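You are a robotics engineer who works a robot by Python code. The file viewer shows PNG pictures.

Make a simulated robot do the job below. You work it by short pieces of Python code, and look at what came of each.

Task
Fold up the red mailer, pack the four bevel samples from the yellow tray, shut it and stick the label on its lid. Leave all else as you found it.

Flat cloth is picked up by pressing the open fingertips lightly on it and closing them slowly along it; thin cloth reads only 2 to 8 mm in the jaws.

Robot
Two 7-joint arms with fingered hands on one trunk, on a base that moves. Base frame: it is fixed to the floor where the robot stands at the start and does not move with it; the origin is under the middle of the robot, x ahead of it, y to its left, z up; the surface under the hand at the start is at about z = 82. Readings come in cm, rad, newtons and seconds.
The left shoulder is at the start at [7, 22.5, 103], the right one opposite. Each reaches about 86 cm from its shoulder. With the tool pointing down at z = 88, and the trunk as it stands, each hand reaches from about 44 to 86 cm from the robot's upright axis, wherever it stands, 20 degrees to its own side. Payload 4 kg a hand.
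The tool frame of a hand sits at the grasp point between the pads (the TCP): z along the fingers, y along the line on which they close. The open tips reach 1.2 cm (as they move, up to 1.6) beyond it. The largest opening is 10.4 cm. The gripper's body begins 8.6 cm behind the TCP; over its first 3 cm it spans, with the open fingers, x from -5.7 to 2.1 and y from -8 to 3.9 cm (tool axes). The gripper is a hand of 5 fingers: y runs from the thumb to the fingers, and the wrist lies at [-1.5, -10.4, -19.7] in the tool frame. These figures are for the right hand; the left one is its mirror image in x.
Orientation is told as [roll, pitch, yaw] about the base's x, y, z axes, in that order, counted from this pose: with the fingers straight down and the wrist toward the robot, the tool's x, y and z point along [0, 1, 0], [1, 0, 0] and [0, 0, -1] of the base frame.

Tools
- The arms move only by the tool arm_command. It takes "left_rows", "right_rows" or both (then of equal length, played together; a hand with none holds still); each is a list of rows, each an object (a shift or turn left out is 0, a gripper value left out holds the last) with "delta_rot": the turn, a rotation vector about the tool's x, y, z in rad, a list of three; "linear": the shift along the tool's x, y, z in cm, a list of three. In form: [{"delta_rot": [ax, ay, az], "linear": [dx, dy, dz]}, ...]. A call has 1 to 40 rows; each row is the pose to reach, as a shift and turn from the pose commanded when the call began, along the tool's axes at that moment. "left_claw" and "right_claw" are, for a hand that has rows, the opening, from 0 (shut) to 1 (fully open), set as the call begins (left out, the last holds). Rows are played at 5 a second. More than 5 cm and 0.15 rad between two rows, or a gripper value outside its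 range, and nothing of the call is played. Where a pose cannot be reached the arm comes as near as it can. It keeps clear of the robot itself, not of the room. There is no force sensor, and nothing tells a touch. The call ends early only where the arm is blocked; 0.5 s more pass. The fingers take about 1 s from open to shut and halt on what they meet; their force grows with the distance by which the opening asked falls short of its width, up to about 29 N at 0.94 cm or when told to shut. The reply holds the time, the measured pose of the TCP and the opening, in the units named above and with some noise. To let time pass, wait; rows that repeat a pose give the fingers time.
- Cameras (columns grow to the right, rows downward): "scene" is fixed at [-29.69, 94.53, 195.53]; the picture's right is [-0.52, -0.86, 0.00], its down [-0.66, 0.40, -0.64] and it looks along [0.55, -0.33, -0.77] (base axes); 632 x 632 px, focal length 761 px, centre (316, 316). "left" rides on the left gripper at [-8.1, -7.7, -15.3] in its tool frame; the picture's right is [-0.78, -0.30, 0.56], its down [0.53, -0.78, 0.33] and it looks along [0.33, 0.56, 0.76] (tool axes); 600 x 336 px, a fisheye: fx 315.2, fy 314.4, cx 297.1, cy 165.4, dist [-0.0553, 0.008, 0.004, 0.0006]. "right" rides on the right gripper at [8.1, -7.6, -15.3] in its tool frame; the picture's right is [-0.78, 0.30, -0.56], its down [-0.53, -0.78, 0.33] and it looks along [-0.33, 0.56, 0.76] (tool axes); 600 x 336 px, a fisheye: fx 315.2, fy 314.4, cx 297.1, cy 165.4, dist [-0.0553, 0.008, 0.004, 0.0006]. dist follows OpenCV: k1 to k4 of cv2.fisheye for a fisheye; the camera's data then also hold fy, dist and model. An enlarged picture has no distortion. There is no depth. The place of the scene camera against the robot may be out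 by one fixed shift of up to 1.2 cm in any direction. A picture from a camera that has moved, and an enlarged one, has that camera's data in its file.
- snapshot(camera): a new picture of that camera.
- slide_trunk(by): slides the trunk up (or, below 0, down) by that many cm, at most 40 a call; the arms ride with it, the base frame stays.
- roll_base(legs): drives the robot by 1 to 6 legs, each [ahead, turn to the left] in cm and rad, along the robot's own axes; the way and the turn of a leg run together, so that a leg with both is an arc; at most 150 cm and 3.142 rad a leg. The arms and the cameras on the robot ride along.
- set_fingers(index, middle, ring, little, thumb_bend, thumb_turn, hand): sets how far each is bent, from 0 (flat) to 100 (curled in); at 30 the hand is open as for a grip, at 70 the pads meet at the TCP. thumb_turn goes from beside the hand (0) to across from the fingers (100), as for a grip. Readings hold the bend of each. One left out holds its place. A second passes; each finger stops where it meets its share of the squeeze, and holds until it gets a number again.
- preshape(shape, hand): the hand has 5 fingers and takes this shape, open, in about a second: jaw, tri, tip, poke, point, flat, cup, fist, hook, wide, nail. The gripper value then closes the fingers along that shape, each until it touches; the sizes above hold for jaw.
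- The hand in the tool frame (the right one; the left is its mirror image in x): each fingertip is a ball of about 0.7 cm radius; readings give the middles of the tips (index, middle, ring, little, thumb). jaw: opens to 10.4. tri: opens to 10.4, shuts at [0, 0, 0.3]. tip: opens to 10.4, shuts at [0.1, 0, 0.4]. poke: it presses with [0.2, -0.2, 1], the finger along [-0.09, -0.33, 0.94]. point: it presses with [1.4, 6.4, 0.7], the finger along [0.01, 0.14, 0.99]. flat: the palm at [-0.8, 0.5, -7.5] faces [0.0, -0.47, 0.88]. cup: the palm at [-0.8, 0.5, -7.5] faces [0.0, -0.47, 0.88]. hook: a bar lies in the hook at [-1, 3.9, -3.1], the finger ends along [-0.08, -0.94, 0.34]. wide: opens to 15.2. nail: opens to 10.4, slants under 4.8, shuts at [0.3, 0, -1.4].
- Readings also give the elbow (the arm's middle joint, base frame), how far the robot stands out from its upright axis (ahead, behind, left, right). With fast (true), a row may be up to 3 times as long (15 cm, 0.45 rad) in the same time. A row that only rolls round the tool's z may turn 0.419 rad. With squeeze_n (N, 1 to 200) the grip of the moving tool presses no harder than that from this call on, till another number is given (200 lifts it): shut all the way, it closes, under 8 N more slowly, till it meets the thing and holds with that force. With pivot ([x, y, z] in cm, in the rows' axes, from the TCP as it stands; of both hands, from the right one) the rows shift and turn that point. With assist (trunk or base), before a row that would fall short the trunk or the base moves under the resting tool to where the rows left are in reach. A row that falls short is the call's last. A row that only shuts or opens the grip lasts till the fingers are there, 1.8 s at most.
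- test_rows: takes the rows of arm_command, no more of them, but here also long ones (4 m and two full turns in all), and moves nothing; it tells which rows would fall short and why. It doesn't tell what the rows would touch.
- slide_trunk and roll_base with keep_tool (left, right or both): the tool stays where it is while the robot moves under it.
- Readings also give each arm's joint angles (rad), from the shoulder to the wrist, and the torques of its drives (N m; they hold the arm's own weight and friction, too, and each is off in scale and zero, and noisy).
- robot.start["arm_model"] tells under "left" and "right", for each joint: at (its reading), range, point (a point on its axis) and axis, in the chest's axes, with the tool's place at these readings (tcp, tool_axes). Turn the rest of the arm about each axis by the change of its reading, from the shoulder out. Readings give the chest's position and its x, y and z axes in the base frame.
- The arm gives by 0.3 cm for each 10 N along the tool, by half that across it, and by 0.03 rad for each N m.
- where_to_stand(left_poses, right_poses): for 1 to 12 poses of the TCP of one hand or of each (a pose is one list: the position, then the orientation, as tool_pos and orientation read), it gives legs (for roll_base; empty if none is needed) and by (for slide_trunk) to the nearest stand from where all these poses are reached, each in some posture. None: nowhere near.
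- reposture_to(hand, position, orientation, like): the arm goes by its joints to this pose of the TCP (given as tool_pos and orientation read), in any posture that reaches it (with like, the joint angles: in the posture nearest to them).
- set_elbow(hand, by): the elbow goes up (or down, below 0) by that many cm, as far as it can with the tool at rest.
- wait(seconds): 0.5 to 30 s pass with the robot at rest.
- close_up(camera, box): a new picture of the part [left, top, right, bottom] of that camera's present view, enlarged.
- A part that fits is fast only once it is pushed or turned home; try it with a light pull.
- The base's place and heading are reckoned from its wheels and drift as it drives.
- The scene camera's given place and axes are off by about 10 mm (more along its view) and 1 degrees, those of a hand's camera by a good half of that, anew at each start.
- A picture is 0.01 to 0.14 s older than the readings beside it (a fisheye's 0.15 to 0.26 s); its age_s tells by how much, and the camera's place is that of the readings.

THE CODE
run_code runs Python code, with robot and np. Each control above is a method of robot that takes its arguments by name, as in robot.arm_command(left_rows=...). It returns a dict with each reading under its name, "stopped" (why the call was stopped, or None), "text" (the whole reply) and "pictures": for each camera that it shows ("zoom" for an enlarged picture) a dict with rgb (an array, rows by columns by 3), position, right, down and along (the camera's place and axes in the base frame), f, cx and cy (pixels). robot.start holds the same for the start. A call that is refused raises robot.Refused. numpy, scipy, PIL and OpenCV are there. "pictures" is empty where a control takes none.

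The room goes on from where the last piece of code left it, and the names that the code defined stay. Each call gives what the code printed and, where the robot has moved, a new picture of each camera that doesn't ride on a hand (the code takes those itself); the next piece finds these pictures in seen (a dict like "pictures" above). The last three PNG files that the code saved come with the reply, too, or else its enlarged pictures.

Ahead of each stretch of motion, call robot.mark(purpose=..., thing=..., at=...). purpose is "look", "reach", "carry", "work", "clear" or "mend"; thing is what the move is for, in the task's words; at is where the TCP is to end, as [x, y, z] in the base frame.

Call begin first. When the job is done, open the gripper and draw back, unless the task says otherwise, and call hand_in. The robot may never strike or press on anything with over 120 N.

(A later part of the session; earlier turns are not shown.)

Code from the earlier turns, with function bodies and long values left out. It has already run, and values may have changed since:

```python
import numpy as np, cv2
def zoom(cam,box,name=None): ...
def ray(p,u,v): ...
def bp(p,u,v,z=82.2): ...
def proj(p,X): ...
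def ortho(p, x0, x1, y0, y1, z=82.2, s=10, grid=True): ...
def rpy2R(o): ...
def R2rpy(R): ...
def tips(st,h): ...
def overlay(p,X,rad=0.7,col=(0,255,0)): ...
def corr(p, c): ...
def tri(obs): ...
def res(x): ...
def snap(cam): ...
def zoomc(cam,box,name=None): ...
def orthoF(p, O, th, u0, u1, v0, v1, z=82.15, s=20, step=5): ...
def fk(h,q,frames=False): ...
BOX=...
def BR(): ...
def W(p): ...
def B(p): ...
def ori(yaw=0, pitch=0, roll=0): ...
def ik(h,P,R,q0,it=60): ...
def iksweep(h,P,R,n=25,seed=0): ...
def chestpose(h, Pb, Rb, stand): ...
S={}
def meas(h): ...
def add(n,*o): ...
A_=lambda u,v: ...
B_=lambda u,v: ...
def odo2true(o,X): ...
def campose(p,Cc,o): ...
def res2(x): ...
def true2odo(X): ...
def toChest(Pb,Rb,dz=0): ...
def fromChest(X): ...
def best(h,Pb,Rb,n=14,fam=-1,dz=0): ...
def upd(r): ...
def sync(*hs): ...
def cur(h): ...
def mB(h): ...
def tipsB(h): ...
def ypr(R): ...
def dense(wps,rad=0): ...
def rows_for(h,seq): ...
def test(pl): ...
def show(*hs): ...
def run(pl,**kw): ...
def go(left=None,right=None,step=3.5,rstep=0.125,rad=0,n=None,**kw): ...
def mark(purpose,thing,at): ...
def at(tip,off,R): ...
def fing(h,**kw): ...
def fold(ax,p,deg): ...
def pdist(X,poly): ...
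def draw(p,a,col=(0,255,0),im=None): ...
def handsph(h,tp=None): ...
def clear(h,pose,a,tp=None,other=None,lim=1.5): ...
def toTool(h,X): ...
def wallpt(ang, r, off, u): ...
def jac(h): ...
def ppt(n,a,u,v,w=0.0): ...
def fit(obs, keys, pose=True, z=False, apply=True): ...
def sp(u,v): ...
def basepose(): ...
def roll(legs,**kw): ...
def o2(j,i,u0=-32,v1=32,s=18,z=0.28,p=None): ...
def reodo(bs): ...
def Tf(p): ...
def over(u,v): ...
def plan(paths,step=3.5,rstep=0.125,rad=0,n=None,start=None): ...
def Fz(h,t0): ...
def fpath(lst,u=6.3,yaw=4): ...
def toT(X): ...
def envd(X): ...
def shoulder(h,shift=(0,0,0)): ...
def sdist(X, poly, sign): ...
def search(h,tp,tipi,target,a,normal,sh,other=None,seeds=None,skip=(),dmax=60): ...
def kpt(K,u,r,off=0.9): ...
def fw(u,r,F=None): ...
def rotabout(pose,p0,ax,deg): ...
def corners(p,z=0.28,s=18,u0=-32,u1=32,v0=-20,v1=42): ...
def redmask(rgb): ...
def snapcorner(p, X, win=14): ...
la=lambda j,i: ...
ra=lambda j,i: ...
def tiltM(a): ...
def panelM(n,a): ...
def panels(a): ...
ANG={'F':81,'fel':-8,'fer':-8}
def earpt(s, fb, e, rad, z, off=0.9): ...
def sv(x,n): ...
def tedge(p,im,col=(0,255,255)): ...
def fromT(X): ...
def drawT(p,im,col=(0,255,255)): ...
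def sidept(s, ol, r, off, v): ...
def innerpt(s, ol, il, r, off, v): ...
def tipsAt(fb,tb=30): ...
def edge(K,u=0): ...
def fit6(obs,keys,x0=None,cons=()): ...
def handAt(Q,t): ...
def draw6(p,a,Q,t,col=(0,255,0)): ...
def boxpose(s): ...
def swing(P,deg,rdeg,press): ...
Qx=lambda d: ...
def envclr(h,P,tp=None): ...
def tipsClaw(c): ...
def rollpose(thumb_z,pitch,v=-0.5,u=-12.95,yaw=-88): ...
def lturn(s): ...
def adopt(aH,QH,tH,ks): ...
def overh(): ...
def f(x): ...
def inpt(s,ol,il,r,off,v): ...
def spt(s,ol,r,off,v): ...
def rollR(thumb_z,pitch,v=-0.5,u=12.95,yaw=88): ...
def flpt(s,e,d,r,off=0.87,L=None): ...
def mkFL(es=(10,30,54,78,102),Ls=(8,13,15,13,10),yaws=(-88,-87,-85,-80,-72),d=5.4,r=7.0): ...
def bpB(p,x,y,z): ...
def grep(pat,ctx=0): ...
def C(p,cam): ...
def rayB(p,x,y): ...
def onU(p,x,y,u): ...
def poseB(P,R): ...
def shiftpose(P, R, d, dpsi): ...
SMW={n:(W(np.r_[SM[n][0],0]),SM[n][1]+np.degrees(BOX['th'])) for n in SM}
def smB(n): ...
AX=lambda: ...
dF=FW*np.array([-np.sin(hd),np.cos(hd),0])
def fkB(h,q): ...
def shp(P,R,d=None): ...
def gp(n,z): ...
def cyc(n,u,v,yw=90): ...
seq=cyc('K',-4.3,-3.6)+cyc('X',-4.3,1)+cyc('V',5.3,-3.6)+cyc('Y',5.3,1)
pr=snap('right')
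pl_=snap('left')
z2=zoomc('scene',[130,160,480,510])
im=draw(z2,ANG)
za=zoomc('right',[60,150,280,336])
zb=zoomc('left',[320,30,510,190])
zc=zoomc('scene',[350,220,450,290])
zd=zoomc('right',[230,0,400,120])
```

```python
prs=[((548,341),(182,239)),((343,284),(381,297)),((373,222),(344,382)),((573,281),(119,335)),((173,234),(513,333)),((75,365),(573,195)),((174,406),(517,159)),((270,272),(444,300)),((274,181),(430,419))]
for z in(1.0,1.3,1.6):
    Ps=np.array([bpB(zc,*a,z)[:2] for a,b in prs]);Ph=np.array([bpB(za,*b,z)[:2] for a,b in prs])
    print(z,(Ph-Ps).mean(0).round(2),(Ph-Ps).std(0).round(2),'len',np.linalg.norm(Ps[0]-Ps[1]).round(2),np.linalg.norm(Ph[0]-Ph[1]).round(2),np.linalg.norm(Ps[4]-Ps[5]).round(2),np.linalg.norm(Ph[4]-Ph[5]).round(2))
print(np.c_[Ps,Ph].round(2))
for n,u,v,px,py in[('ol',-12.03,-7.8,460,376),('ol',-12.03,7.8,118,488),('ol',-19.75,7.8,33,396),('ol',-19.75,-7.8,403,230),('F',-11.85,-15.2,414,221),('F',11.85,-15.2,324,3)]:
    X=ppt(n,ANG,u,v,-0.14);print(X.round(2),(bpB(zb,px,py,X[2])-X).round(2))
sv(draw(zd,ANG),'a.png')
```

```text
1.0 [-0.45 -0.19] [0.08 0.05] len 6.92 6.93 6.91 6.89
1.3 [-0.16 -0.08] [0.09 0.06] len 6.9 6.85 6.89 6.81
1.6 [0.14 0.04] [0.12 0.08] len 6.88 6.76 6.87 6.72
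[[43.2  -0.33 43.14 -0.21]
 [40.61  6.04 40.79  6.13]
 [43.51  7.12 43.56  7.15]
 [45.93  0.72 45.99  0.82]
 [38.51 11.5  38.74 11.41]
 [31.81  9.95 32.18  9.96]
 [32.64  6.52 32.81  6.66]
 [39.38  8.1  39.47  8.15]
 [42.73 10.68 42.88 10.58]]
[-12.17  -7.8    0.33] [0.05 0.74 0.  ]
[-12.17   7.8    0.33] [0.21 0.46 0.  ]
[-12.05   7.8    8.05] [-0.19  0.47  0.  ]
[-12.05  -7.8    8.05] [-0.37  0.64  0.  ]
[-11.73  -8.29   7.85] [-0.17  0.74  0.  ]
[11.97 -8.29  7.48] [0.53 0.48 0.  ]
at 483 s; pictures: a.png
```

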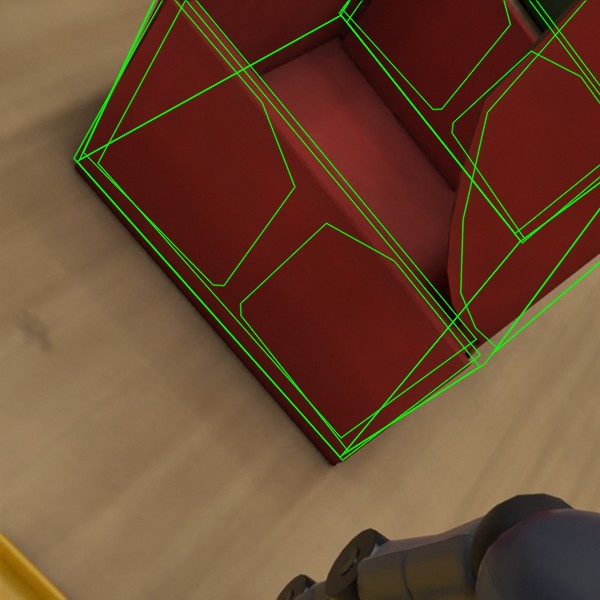

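```python
ANG['rol']=0
def samp(Pa,Pb,side):
    # Pa,Pb: top corners of the square long side (thumb end, finger end); side: +1 if the bevel lies toward tool +x
    al=(Pb-Pa)[:2];L_=np.linalg.norm(al);al=al/L_;yw=np.degrees(np.arctan2(-al[0],al[1]));x=ori(yw,0,0)[:2,0]
    return (Pa+Pb)[:2]/2+x*side*1.93,yw,L_
cK=samp(bpB(za,513,333,1.3),bpB(za,573,195,1.3),1);cV=samp(bpB(za,182,239,1.3),bpB(za,381,297,1.3),-1)
print(cK,cV,smB('K'),smB('V'))
def gpose(c,z,xo=-0.15): 
    R=ori(c[1],0,0);return (np.r_[c[0],z]-R@np.array([xo,0,0]),R)
cK=(cK[0],103.5)
G=gpose(cK,1.45);print(G[0])
mark('reach','bevel sample K in the yellow tray',G[0])
r=go(right=[(G[0]+[0,0,2.5],G[1]),G],step=2.4,rad=1)
show('right')
za2=zoomc('right',[130,110,400,336]); sv(za2['rgb'],'a.png')
zc2=zoomc('scene',[340,215,420,295]); sv(zc2['rgb'],'b.png')
```

```text
(array([35.772,  8.897]), np.float64(102.4034522111162), np.float64(6.805284312388393)) (array([43.758,  3.63 ]), np.float64(20.33332432954996), np.float64(6.847682251425667)) (array([35.84 ,  9.083]), np.float64(103.12477713735167)) (array([43.928,  3.686]), np.float64(21.540303588924257))
[35.807  8.751  1.45 ]
right TCP [35.88  8.8   1.67] ypr [103.3  -0.2   0. ] err [0.07 0.05 0.22] [ 0.1 -0.2 -0.2] open 8.85 bend [36.0, 36.0, 36.0, 37.0, 36.0, 98.0]
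   q [1.126, 1.035, -1.574, 1.218, -0.97, 1.239, 1.279] tau [13.98, 5.52, 5.43, 1.07, 0.62, 0.18, 0.06] elbow [ 50. -15.  35.]
   tips [[31.12, 6.96, 1.25], [30.61, 8.71, 1.23], [30.32, 10.28, 1.52], [30.07, 11.73, 3.27], [40.93, 9.91, 1.44]]
at 484 s; pictures: scene, a.png, b.png
```

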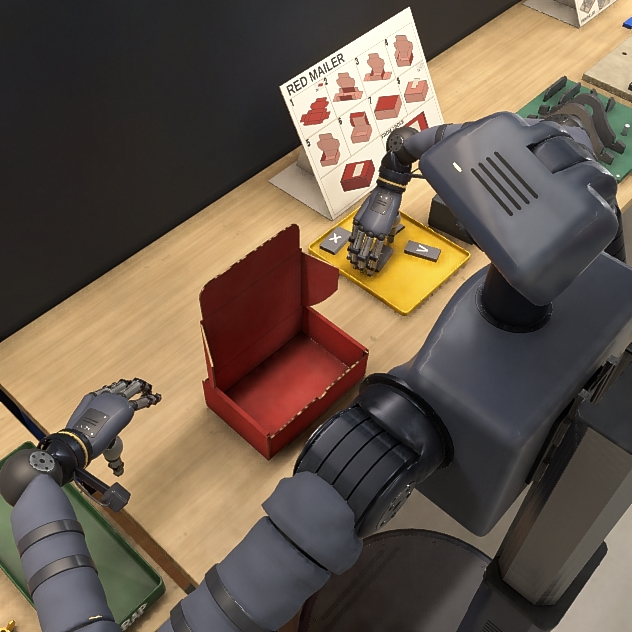

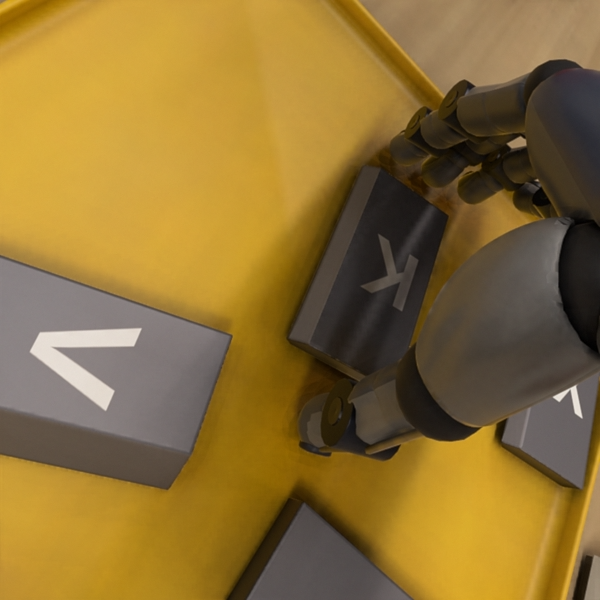

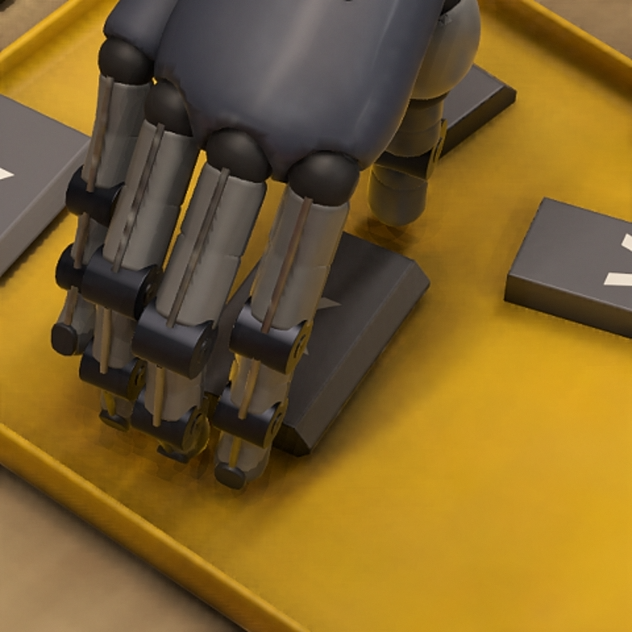

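```python
G2=(G[0]+[0,0,-0.45],ori(cK[1],1.2,0))
r=go(right=[G2],n=1); show('right')
r=run({'right':[G2]},right_claw=0.55); show('right')
za2=zoomc('right',[130,110,400,336]); sv(za2['rgb'],'a.png')
zc2=zoomc('scene',[340,215,420,295]); sv(zc2['rgb'],'b.png')
```

```text
right TCP [35.92  8.74  1.35] ypr [103.4   1.   -0.4] err [ 0.12 -0.01  0.35] [ 0.4 -0.1 -0.1] open 8.83 bend [36.0, 36.0, 36.0, 37.0, 36.0, 98.0]
   q [1.11, 1.026, -1.564, 1.192, -0.944, 1.243, 1.246] tau [11.69, 4.29, 4.25, 0.57, 0.29, -0.06, 0.03] elbow [ 49. -15.  35.]
   tips [[31.16, 6.89, 1.04], [30.65, 8.64, 1.03], [30.36, 10.2, 1.33], [30.14, 11.65, 3.09], [40.97, 9.85, 1.01]]
right TCP [35.98  8.77  1.4 ] ypr [103.3   0.8  -0.5] err [0.17 0.02 0.4 ] [ 0.5 -0.3 -0.2] open 6.87 bend [45.0, 45.0, 47.0, 48.0, 43.0, 99.0]
   q [1.112, 1.028, -1.566, 1.196, -0.949, 1.241, 1.251] tau [11.3, 4.23, 4.57, 0.53, 0.48, 0.04, 0.04] elbow [ 50. -15.  34.]
   tips [[32.19, 7.33, 1.11], [31.83, 8.94, 1.11], [31.85, 10.59, 1.4], [31.23, 11.91, 2.62], [40.23, 9.78, 1.02]]
at 486 s; pictures: scene, a.png, b.png
```

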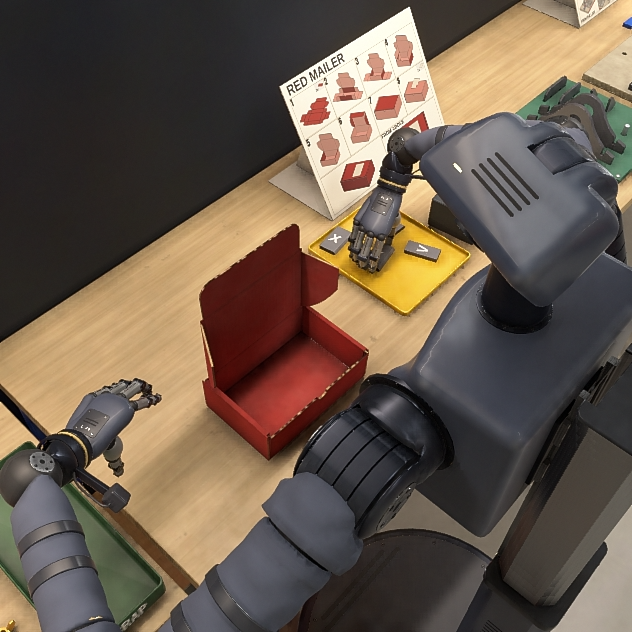

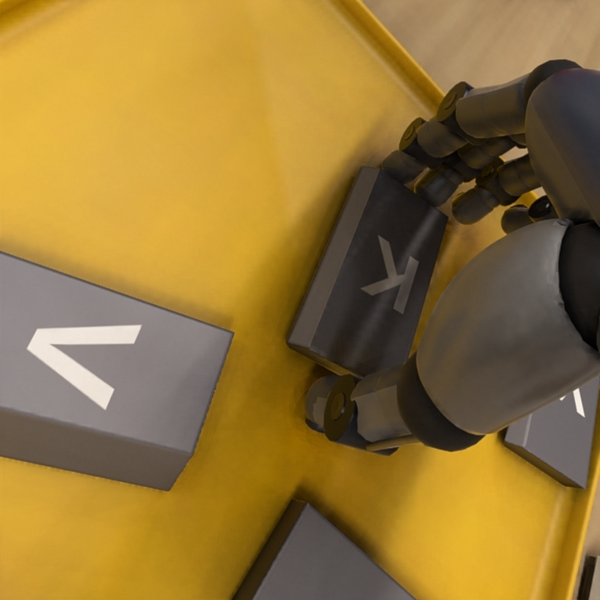

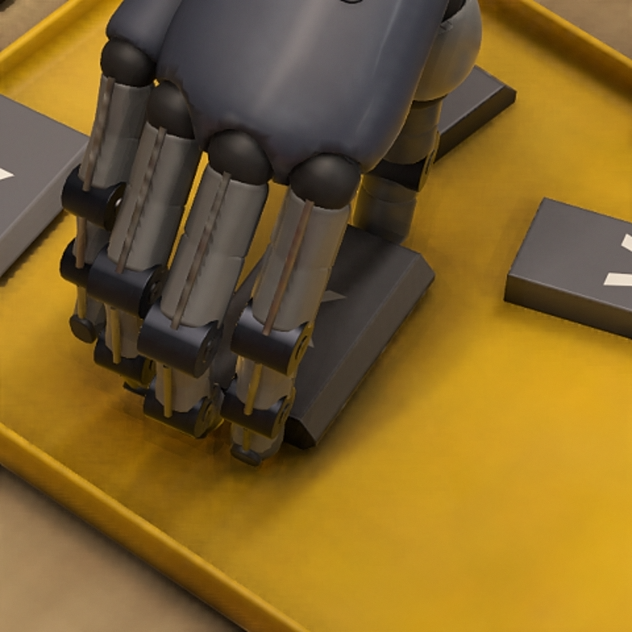

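```python
mark('carry','bevel sample K into the red mailer',np.array([-4.3,-3.6,1.4]))
r=run({'right':[(G2[0]+[0,0,0.9],G2[1]),(G2[0]+[0,-0.1,2.2],G2[1]),(G2[0]+[-0.3,-0.5,3.6],G2[1])]}); show('right')
za2=zoomc('right',[130,110,400,336]); sv(za2['rgb'],'a.png')
zc2=zoomc('scene',[340,215,420,295]); sv(zc2['rgb'],'b.png')
```

```text
right TCP [35.71  8.18  4.92] ypr [103.3   1.   -0.3] err [ 0.2  -0.08  0.32] [ 0.4 -0.1 -0.2] open 6.32 bend [45.0, 45.0, 51.0, 51.0, 47.0, 99.0]
   q [1.161, 1.091, -1.552, 1.299, -0.962, 1.271, 1.323] tau [14.25, 4.63, 7.6, 1.03, 0.96, 0.34, 0.05] elbow [ 51. -16.  36.]
   tips [[32.02, 6.64, 4.59], [31.72, 8.33, 4.61], [31.83, 10.14, 4.9], [31.46, 11.48, 6.23], [39.6, 8.96, 4.55]]
at 487 s; pictures: scene, a.png, b.png
```

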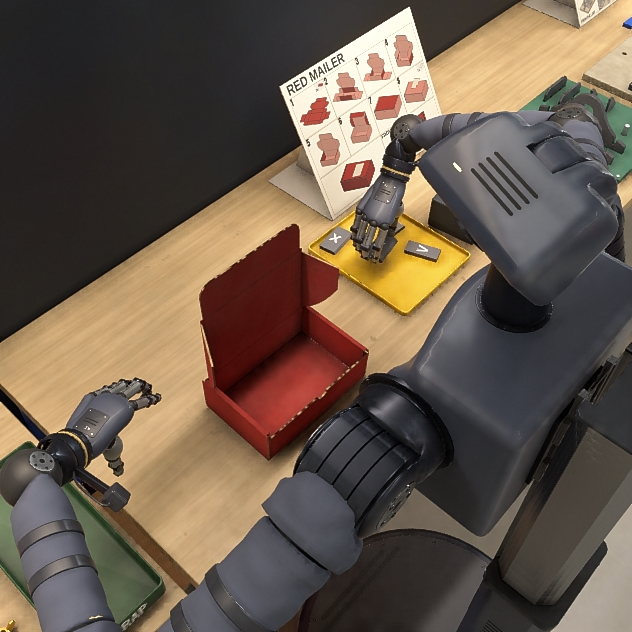

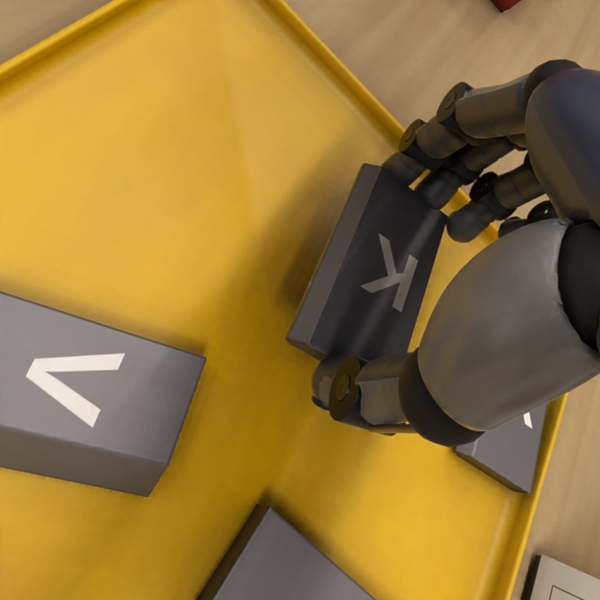

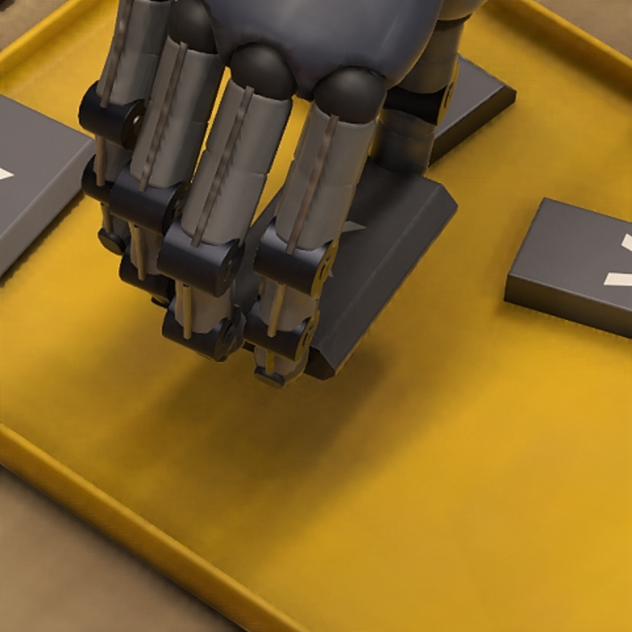

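```python
TG=tipsClaw(0.77)
for nm,P in {'K':(np.array([-4.3,-3.6,1.4]),ori(90,1,0)),'X':(np.array([-4.3,1.0,1.4]),ori(90,1,0)),'V':(np.array([4.6,-3.4,1.4]),ori(78,1,0)),'Y':(np.array([5.2,1.2,1.4]),ori(74,1,-3))}.items():
    print(nm,clear('right',P,ANG,tp=TG,lim=1.3))
def carry(P0,tgt,R):
    y0=ypr(P0[1])[0];y1=ypr(R)[0]
    return [(np.array([(P0[0][0]+24)/2+1,(P0[0][1]-4.5)/2,9.5]),ori(y0+(y1-y0)*0.45,1,0)),(np.array([23,-5.0,11.]),ori(y0+(y1-y0)*0.85,1,0)),(np.array([12,-5.2,11.]),ori(y1,1,0)),(np.array([tgt[0],min(tgt[1],-3.0),10.6]),ori(y1,1,0)),(tgt+[0,0,3.0],R),(tgt+[0,0,1.0],R)]
PK=np.array([-4.3,-3.6,1.3]);RK=ori(90,1.2,0)
plC=plan({'right':carry(cur('right'),PK,RK)},step=3.3,rad=3)
for P in plC['right']: print(P[0].round(1),clear('right',P,ANG,tp=TG,lim=1.5))
print(test(plC)[:60])
```

```text
K [('base', 'thumbT', 0.1), ('il', 'index', 1.1), ('table', 'thumbT', 0.4)]
X [('base', 'thumbT', 0.1), ('L', 'wrist', -0.2), ('T', 'wrist', 0.0), ('il', 'index', 1.1), ('table', 'thumbT', 0.4)]
V [('base', 'thumbT', 0.1), ('fer', 'thumb', 1.1), ('fr', 'wrist', 1.1), ('ir', 'thumb', 0.8), ('table', 'thumbT', 0.4)]
Y [('base', 'thumbT', 0.1), ('K', 'littleT', 0.5), ('L', 'little', 0.8), ('fer', 'thumb', 0.7), ('ker', 'thumb', 1.0), ('fr', 'wrist', -2.1), ('or', 'thumb', 0.9), ('ir', 'thumb', 0.4), ('table', 'thumbT', 0.4)]
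[34.9  7.5  5.2] []
[33.7  5.9  6.4] []
[32.1  3.8  8.1] []
[30.3  1.6  9.4] []
[28.1 -0.5 10. ] []
[25.7 -2.6 10.5] []
[23.2 -4.3 10.9] []
[20.2 -5.  11. ] []
[17.  -5.1 11. ] [('fr', 'palm', 1.2)]
[13.9 -5.2 11. ] [('fr', 'palm', 1.5)]
[10.7 -5.  11. ] []
[ 7.6 -4.8 10.9] []
[ 4.5 -4.5 10.8] []
[ 1.4 -4.2 10.7] []
[-1.8 -3.8 10.6] []
[-4.1 -3.6  8.9] []
[-4.3 -3.6  5.8] [('fel', 'indexT', 1.5), ('il', 'ringT', 1.1)]
[-4.3 -3.6  3.4] [('fel', 'index', 1.4), ('il', 'index', 1.1)]
[-4.3 -3.6  2.3] [('base', 'thumbT', 1.0), ('fel', 'index', 1.4), ('il', 'index', 1.1), ('table', 'thumbT', 1.2)]
every row is in reach
right fingertips at the last pose, as
at 487 s; pictures: scene
```

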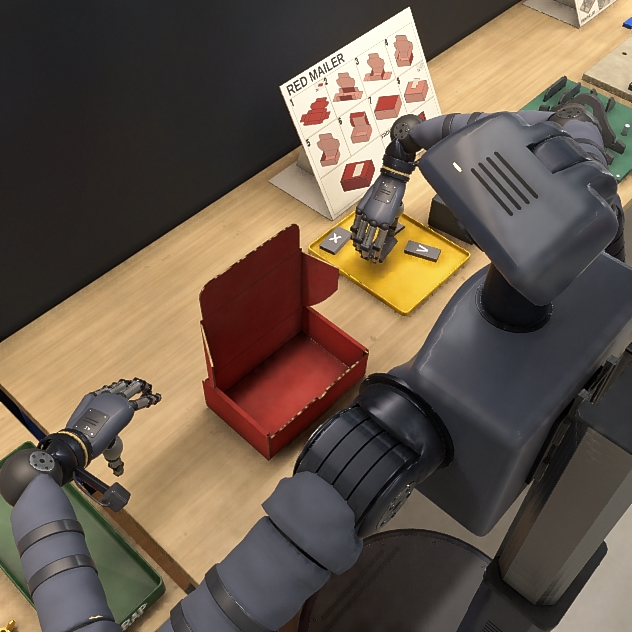

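```python
def carry(P0,tgt,R):
    y0=ypr(P0[1])[0];y1=ypr(R)[0]
    return [(np.array([(P0[0][0]+24)/2+1,(P0[0][1]-5)/2,9.5]),ori(y0+(y1-y0)*0.45,1,0)),(np.array([23,-5.7,11.]),ori(y0+(y1-y0)*0.85,1,0)),(np.array([12,-5.8,11.]),ori(y1,1,0)),(np.array([tgt[0],min(tgt[1],-3.0),10.6]),ori(y1,1,0)),(tgt+[0,0,3.0],R),(tgt+[0,0,0.9],R)]
plC=plan({'right':carry(cur('right'),PK,RK)},step=3.3,rad=3)
r=run(plC);show('right')
pr=snap('right');sv(draw(pr,ANG),'a.png')
z2=zoomc('scene',[180,290,380,470]); sv(draw(z2,ANG),'b.png')
```

```text
right TCP [-4.32 -3.75  2.47] ypr [90.2  1.3 -0.2] err [-0.02 -0.15  0.27] [0.2 0.1 0.2] open 6.32 bend [46.0, 45.0, 51.0, 51.0, 47.0, 99.0]
   q [0.826, 0.515, -1.414, 1.937, -2.094, 0.929, 2.885] tau [13.28, -0.06, 6.77, 5.16, 0.19, -0.95, 0.1] elbow [ 37. -10.  23.]
   tips [[-8.26, -4.41, 2.16], [-8.17, -2.69, 2.18], [-7.65, -0.95, 2.46], [-7.7, 0.43, 3.79], [-0.3, -3.73, 2.08]]
at 491 s; pictures: scene, a.png, b.png
```

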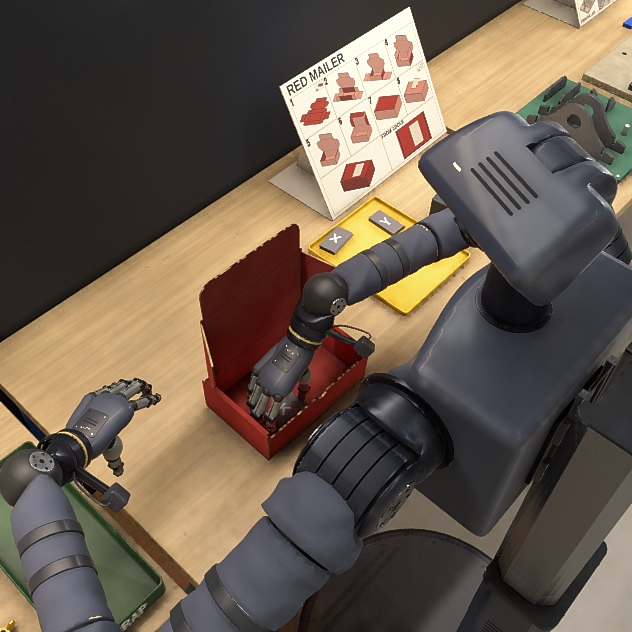

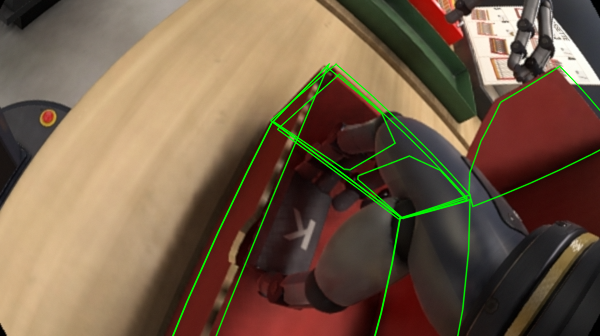

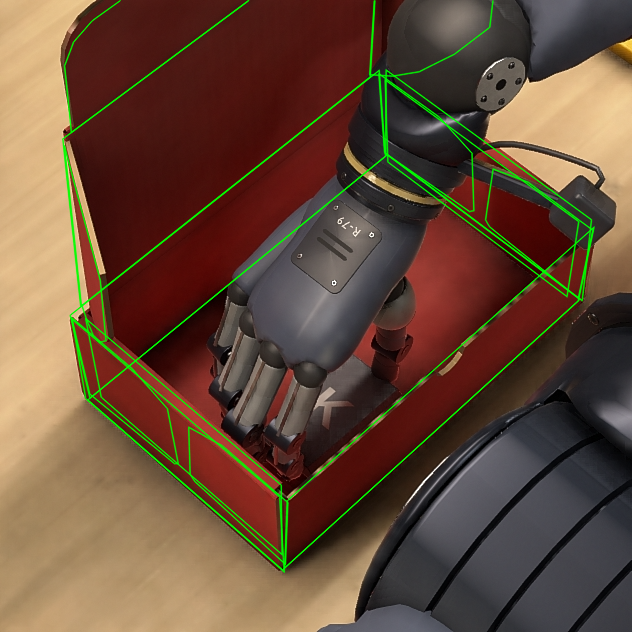

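```python
SMb={n:smB(n) for n in SMW}; cVw=(W(np.r_[cV[0],0]),cV[1]+np.degrees(BOX['th']))
bs=dict(O=BOX['O'].copy(),th=BOX['th'])
BOX['O']=W(np.array([0.1,0.45,0]));BOX['th']=BOX['th']-np.radians(0.7)
reodo(bs)
SMW={n:(W(np.r_[SMb[n][0],0]),SMb[n][1]+np.degrees(BOX['th'])) for n in SMb}
PK=np.array([-4.3,-3.55,1.1])
r=run({'right':[(PK+[0,0,0.5],RK),(PK,RK)]});show('right')
mark('clear','bevel sample K',PK+[0,0,9])
r=run({'right':[(PK,RK)]},right_claw=0.8);show('right')
pr=snap('right');sv(draw(pr,ANG),'a.png')
z2=zoomc('scene',[180,290,380,470]); sv(draw(z2,ANG),'b.png')
```

```text
ODO {'c': array([38.801, 58.73 ,  0.   ]), 'o': array([-1.387, -1.011,  0.006])}
right TCP [-4.21 -3.59  1.44] ypr [90.   1.2 -0.2] err [ 0.09 -0.04  0.34] [ 0.2  0.  -0. ] open 6.28 bend [46.0, 46.0, 51.0, 51.0, 47.0, 99.0]
   q [0.812, 0.511, -1.414, 1.901, -2.103, 0.908, 2.875] tau [12.49, -0.09, 5.87, 4.42, 0.03, -0.71, 0.04] elbow [ 37. -10.  23.]
   tips [[-8.15, -4.23, 1.13], [-8.05, -2.52, 1.14], [-7.52, -0.78, 1.43], [-7.57, 0.61, 2.76], [-0.18, -3.59, 1.06]]
right TCP [-4.17 -3.59  1.39] ypr [90.   1.1 -0.2] err [ 0.13 -0.04  0.29] [ 0.2 -0.1 -0. ] open 8.29 bend [40.0, 39.0, 38.0, 39.0, 37.0, 98.0]
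   q [0.812, 0.511, -1.414, 1.901, -2.103, 0.909, 2.873] tau [11.94, -0.09, 5.74, 3.83, 0.1, -0.75, 0.05] elbow [ 37. -10.  23.]
   tips [[-8.76, -4.15, 1.04], [-8.89, -2.47, 1.06], [-9.13, -0.93, 1.44], [-8.98, 0.7, 2.97], [0.72, -3.61, 0.9]]
at 493 s; pictures: scene, a.png, b.png
```

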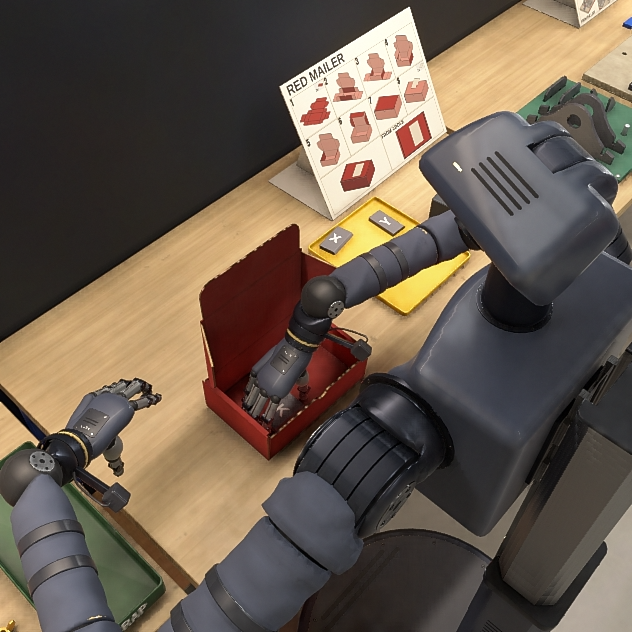

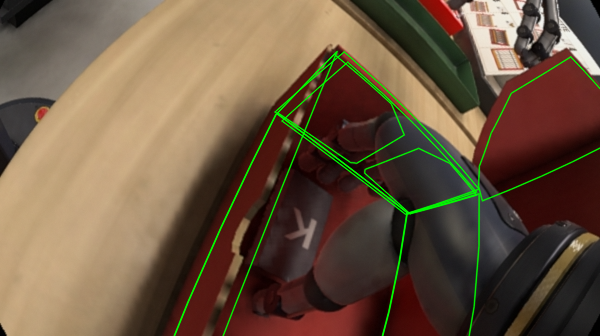

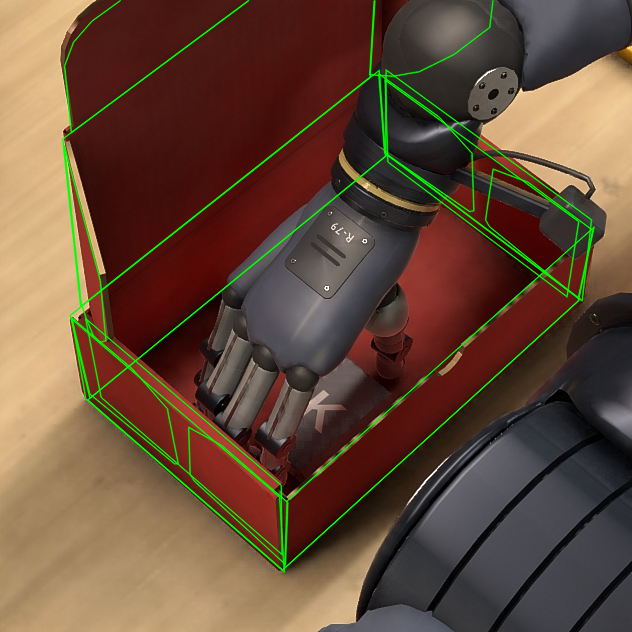

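```python
def back(P0,G):
    y0=ypr(P0[1])[0];y1=ypr(G[1])[0]
    return [(P0[0]+[0,0,2.5],P0[1]),(np.array([P0[0][0]+0.3,min(P0[0][1],-3.0),10.8]),ori(y0,1,0)),(np.array([12,-5.8,11.]),ori(y0,1,0)),(np.array([25,-5.3,10.8]),ori(y0+(y1-y0)*0.2,1,0)),(G[0]+[-1,-3,3.],ori(y0+(y1-y0)*0.92,1,0)),G]
cX=smB('X');print(cX)
GX=(np.r_[cX[0]+[0.35,-0.1],4.0],ori(95,1.2,-3))
plB=plan({'right':back(cur('right'),GX)},step=4.2,rad=3)
for P in plB['right']:
    c_=clear('right',P,ANG,tp=tipsClaw(0.8),lim=1.2);e_=envclr('right',P,tipsClaw(0.8))
    if c_ or e_[1]<3: print(P[0].round(1),c_,e_)
t_=test(plB);print(t_[:60])
if t_.startswith('every'):
    mark('reach','bevel sample X in the yellow tray',GX[0]-[0,0,2.6])
    r=run(plB);show('right')
    za=zoomc('right',[130,110,400,336]); sv(za['rgb'],'a.png')
    zc=zoomc('scene',[300,200,380,280]); sv(zc['rgb'],'b.png')
    z2=zoomc('scene',[180,290,380,470]); sv(draw(z2,ANG),'c.png')
```

```text
(array([33.531, 18.393]), np.float64(99.0439851928045))
[-4.3 -3.5  2.5] [('base', 'thumbT', 1.1), ('il', 'index', 1.0)] ('thumbT', 1.4)
[-4.2 -3.6  5.4] [('il', 'ringT', 1.1)] ('thumbT', 4.4)
[32.8 15.1  6.6] [] ('wrist', 0.5)
[33.6 17.3  4.9] [] ('wrist', -1.3)
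[33.9 18.3  4. ] [] ('wrist', -2.0)
every row is in reach
right fingertips at the last pose, as 
right TCP [33.99 18.27  4.29] ypr [94.8  1.3 -2.9] err [ 0.11 -0.02  0.29] [-0.1  0.1 -0.2] open 8.35 bend [38.0, 38.0, 38.0, 39.0, 38.0, 98.0]
   q [1.019, 0.792, -1.126, 0.874, -1.201, 1.388, 1.377] tau [17.07, 4.79, 5.01, 2.0, 0.72, 0.17, -0.03] elbow [ 45. -11.  31.]
   tips [[29.18, 17.36, 3.95], [29.01, 18.85, 4.05], [28.82, 20.5, 4.48], [28.64, 22.1, 6.14], [38.87, 18.71, 3.87]]
at 497 s; pictures: scene, a.png, b.png, c.png
```

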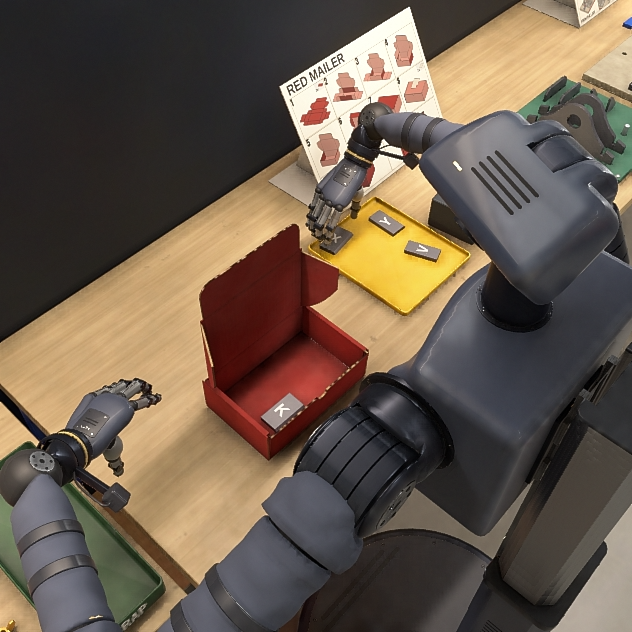

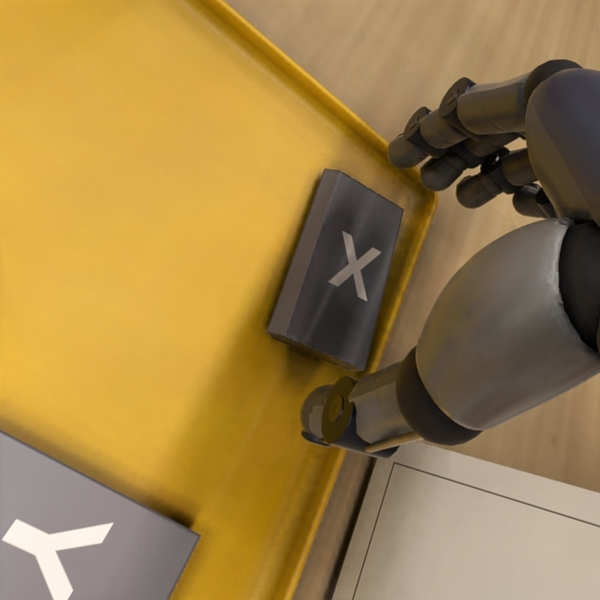

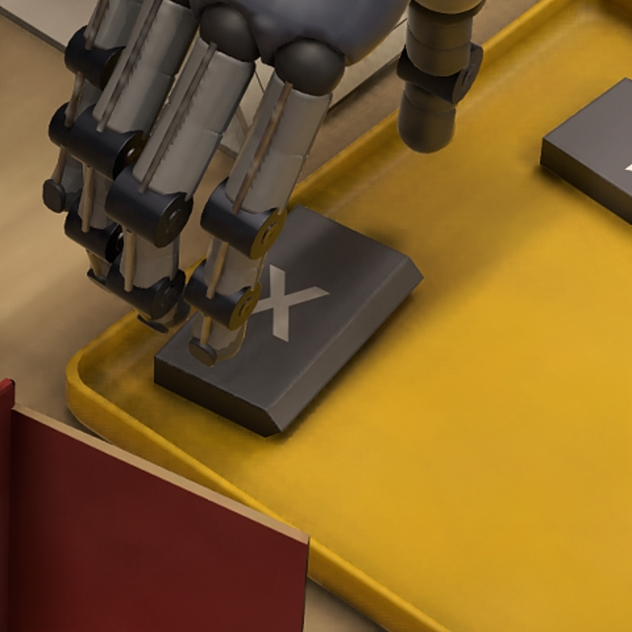

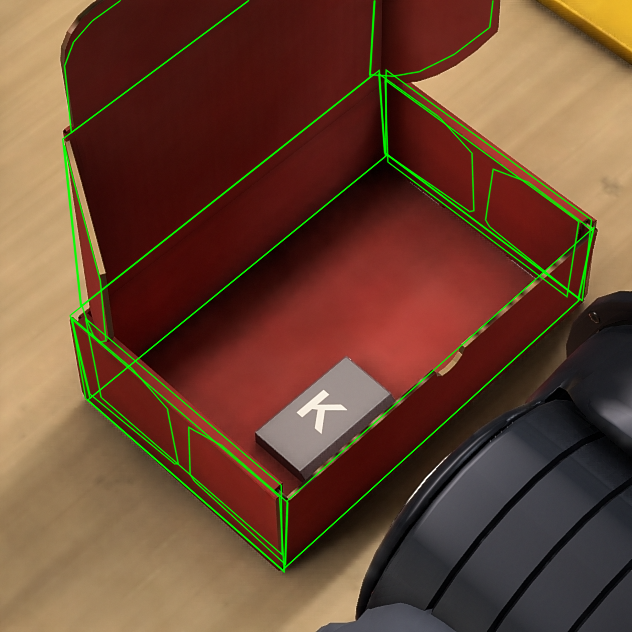

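```python
Xc=np.array([bpB(za,x,y,1.3)[:2] for x,y in[(338,170),(403,209),(362,356),(285,331)]]);print(Xc.round(2))
print('rim inner',[bpB(za,x,y,1.25)[:2].round(2) for x,y in[(300,88),(385,165),(428,205),(420,250),(380,350),(340,450)]])
cX2=samp(np.r_[Xc[2],0],np.r_[Xc[1],0],1);print(cX2)
print(tipsB('right').round(2))
al=ori(cX2[1],0,0)[:2,1];print('tips along',((tipsB('right')[:,:2]-cX2[0])@al).round(2),'across',((tipsB('right')[:,:2]-cX2[0])@ori(cX2[1],0,0)[:2,0]).round(2))
Kc=np.array([bpB(z2,x,y,1.25)[:2] for x,y in[(256,436),(349,357),(391,394)]]);print(Kc.round(2))
```

```text
[[29.9  15.82]
 [29.31 19.29]
 [35.69 20.19]
 [36.5  16.98]]
rim inner [array([27.9 , 12.66]), array([28.07, 17.63]), array([28.2 , 20.42]), array([30.37, 20.89]), array([35.08, 20.85]), array([38.8 , 20.82])]
(array([32.766, 17.831]), np.float64(97.98248327305295), np.float64(6.441138986319806))
[[29.18 17.36  3.95]
 [29.01 18.85  4.05]
 [28.82 20.5   4.48]
 [28.64 22.1   6.14]
 [38.87 18.71  3.87]]
tips along [ 3.62  3.58  3.54  3.49 -6.17] across [-0.04 -1.53 -3.19 -4.8  -0.02]
[[-7.67 -1.31]
 [-0.51 -1.38]
 [-0.65 -4.75]]
at 497 s; pictures: none, as the robot has not moved
```

```python
za=zoomc('right',[130,110,400,336]); sv(za['rgb'],'a.png')
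print(za.get('age_s'),B(np.array(za['position'])))
print([bpB(zc,x,y,1.25)[:2].round(2) for x,y in[(155,353),(302,208),(407,257),(265,404)]])
```

```text
0.257 [42.341  9.702 19.304]
[array([29.89, 19.81]), array([36.62, 20.68]), array([37.17, 17.43]), array([30.52, 16.49])]
at 497 s; pictures: a.png
```

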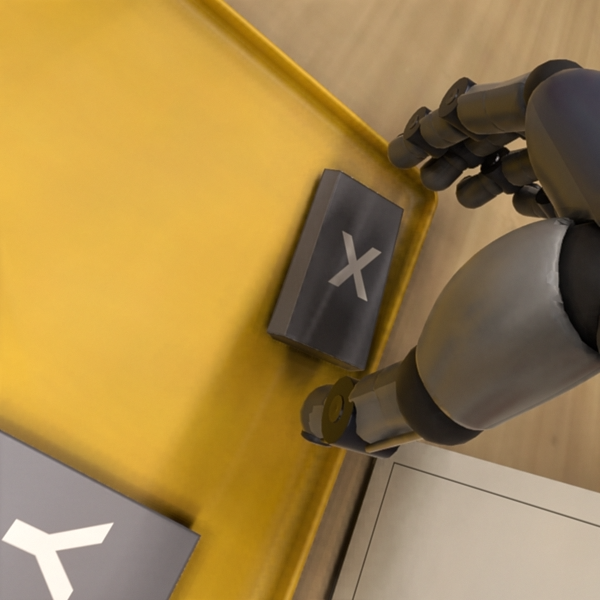

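```python
upd(robot.wait(seconds=0.5));show('right')
za=zoomc('right',[130,110,400,336]); sv(za['rgb'],'a.png')
zz=zoomc('right',[215,140,345,270]); sv(zz['rgb'],'b.png')
```

```text
right TCP [33.97 18.28  4.3 ] ypr [94.8  1.3 -2.9] err [ 0.09 -0.01  0.3 ] [-0.1  0.1 -0.2] open 8.35 bend [38.0, 38.0, 38.0, 39.0, 38.0, 98.0]
   q [1.019, 0.792, -1.126, 0.878, -1.203, 1.386, 1.379] tau [15.65, 5.64, 5.91, 1.75, 0.81, 0.15, 0.08] elbow [ 44. -10.  31.]
   tips [[29.16, 17.37, 3.96], [28.99, 18.86, 4.06], [28.8, 20.51, 4.49], [28.62, 22.11, 6.15], [38.85, 18.71, 3.88]]
at 498 s; pictures: scene, a.png, b.png
```

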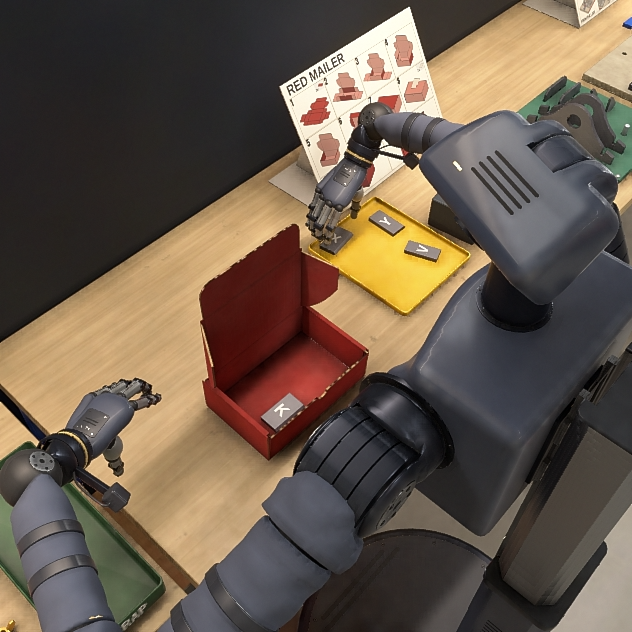

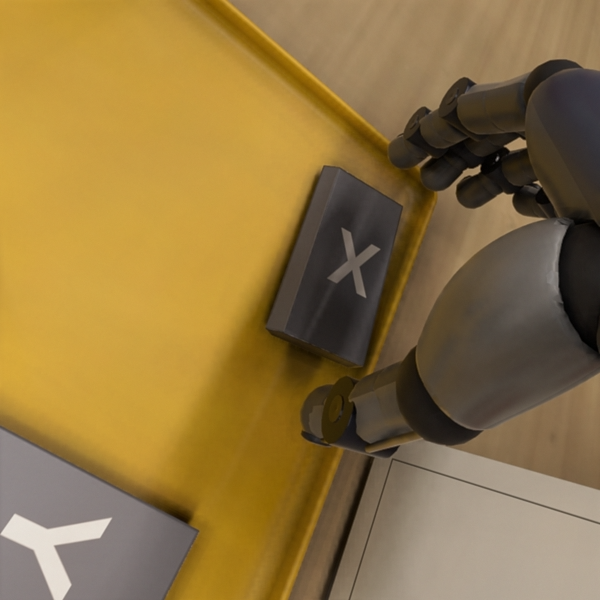

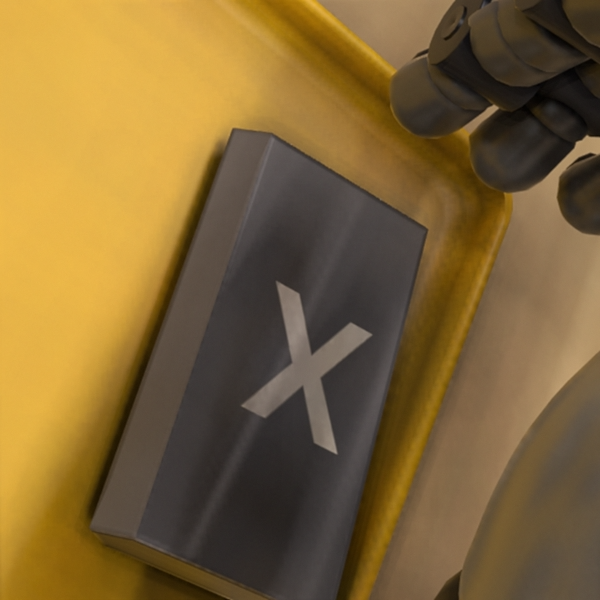

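```python
for z in(1.1,1.3):
    Xc=np.array([bpB(p,x,y,z)[:2] for p,x,y in[(zz,272,133),(zz,427,230),(za,362,366),(zz,135,538)]]);print(z,Xc.round(2).tolist(),np.linalg.norm(Xc[0]-Xc[3]),np.linalg.norm(Xc[1]-Xc[2]))
print('rim outer top',[bpB(zz,x,y,1.25)[:2].round(2) for x,y in[(318,0),(392,66),(470,137),(511,200),(480,285),(400,505)]])
print('tip pix',proj(zz,tips(S,'right')).round(0))
sv(overlay(zz,tips(S,'right')),'a.png'); sv(overlay(zc,tips(S,'right')),'b.png')
```

```text
1.1 [[29.58, 15.9], [29.05, 19.35], [35.91, 20.48], [36.47, 17.06]] 6.987668552078482 6.946919178023349
1.3 [[29.72, 15.83], [29.2, 19.25], [35.98, 20.37], [36.53, 16.98]] 6.910940195905802 6.870638271878246
rim outer top [array([26.81, 15.39]), array([26.82, 17.25]), array([26.86, 19.32]), array([27.36, 20.66]), array([29.34, 20.71]), array([33.72, 20.84])]
tip pix [[448. 117.]
 [520. 164.]
 [609. 209.]
 [754. 233.]
 [256. 771.]]
at 498 s; pictures: a.png, b.png
```

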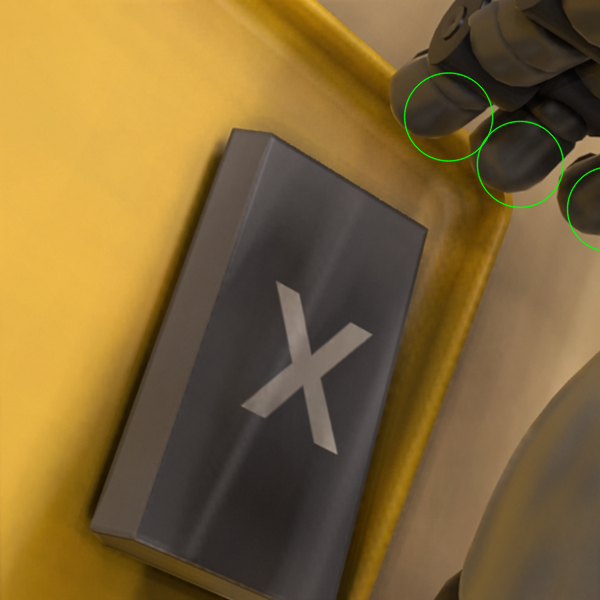

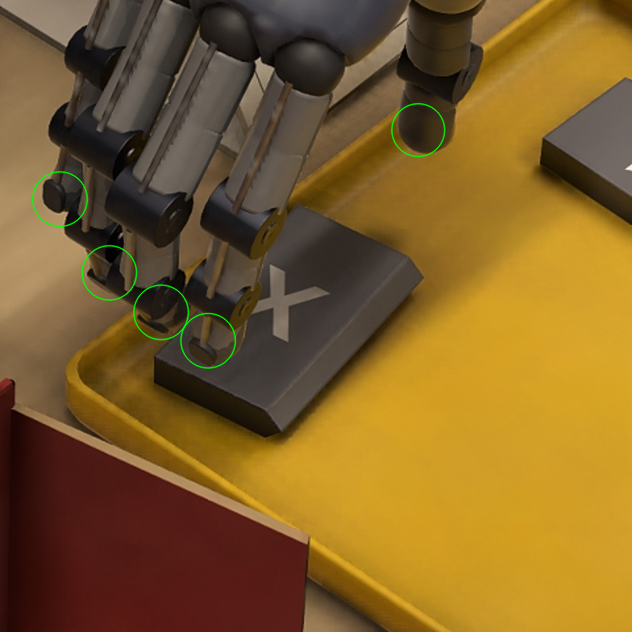

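```python
Pm,Rm=mB('right')
def toolpt(p,x,y,zt):
    o,d=rayB(p,x,y);o=(o-Pm)@Rm;d=d@Rm;return o+d*(zt-o[2])/d[2]
for zt in(-0.1,0.1,0.3): print(zt,[toolpt(za,x,y,zt).round(2).tolist() for x,y in[(380,166),(447,212),(303,344),(288,340),(364,165)]])
print('X now',[((np.r_[q,1.3]-Pm)@Rm).round(2).tolist() for q in Xc])
print('Y corner hand',bpB(za,197,529,1.3).round(2),'scene',bpB(zc,541,143,1.25).round(2))
print('tri X near-left',B(tri([(zz,272,133),(zc,265,404)])[0]) if isinstance(tri([(zz,272,133),(zc,265,404)]),tuple) else B(tri([(zz,272,133),(zc,265,404)])))
```

```text
-0.1 [[1.89, 3.44, -0.1], [-1.38, 3.44, -0.1], [2.06, -3.32, -0.1], [2.54, -3.42, -0.1], [2.47, 3.08, -0.1]]
0.1 [[1.81, 3.57, 0.1], [-1.51, 3.58, 0.1], [1.98, -3.27, 0.1], [2.47, -3.37, 0.1], [2.4, 3.21, 0.1]]
0.3 [[1.72, 3.71, 0.3], [-1.64, 3.72, 0.3], [1.89, -3.22, 0.3], [2.39, -3.32, 0.3], [2.32, 3.35, 0.3]]
X now [[2.23, 4.38, 2.99], [-1.21, 4.6, 3.17], [-1.76, -2.25, 3.04], [1.66, -2.51, 2.86]]
Y corner hand [42.46 17.37  1.3 ] scene [42.99 17.72  1.25]
tri X near-left [30.019 15.853  1.878]
at 498 s; pictures: none, as the robot has not moved
```

```python
RX=ori(98,1.2,-3)
tp=np.array(S['right_fingertips'])
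PX=np.array([28.75,18.3,0])-RX@tp[1]-[0.09,0,0];PX[2]=1.15
print(PX,(PX+tp@RX.T).round(2))
pl={'right':[(PX+[0,0,1.9],RX),(PX+[0,0,0.9],RX),(PX+[0,0,0.3],RX),(PX,RX)]}
print(test(pl)[:30])
r=run(pl);show('right')
za=zoomc('right',[130,110,400,336]); sv(za['rgb'],'a.png')
zc=zoomc('scene',[300,200,380,280]); sv(zc['rgb'],'b.png')
```

```text
[33.658 17.998  1.15 ] [[28.91 16.82  0.8 ]
 [28.66 18.3   0.9 ]
 [28.38 19.94  1.33]
 [28.11 21.52  3.  ]
 [38.51 18.7   0.74]]
every row is in reach
right fi
right TCP [33.71 17.9   1.46] ypr [97.9  1.  -3. ] err [ 0.05 -0.1   0.31] [ 0.1 -0.2 -0.1] open 8.35 bend [38.0, 38.0, 38.0, 39.0, 38.0, 98.0]
   q [1.002, 0.735, -1.136, 0.778, -1.21, 1.396, 1.274] tau [15.59, 5.68, 3.59, 2.23, 0.39, -0.1, -0.14] elbow [ 43. -10.  30.]
   tips [[28.96, 16.73, 1.09], [28.71, 18.21, 1.2], [28.43, 19.84, 1.63], [28.16, 21.42, 3.3], [38.69, 18.59, 1.05]]
at 499 s; pictures: scene, a.png, b.png
```

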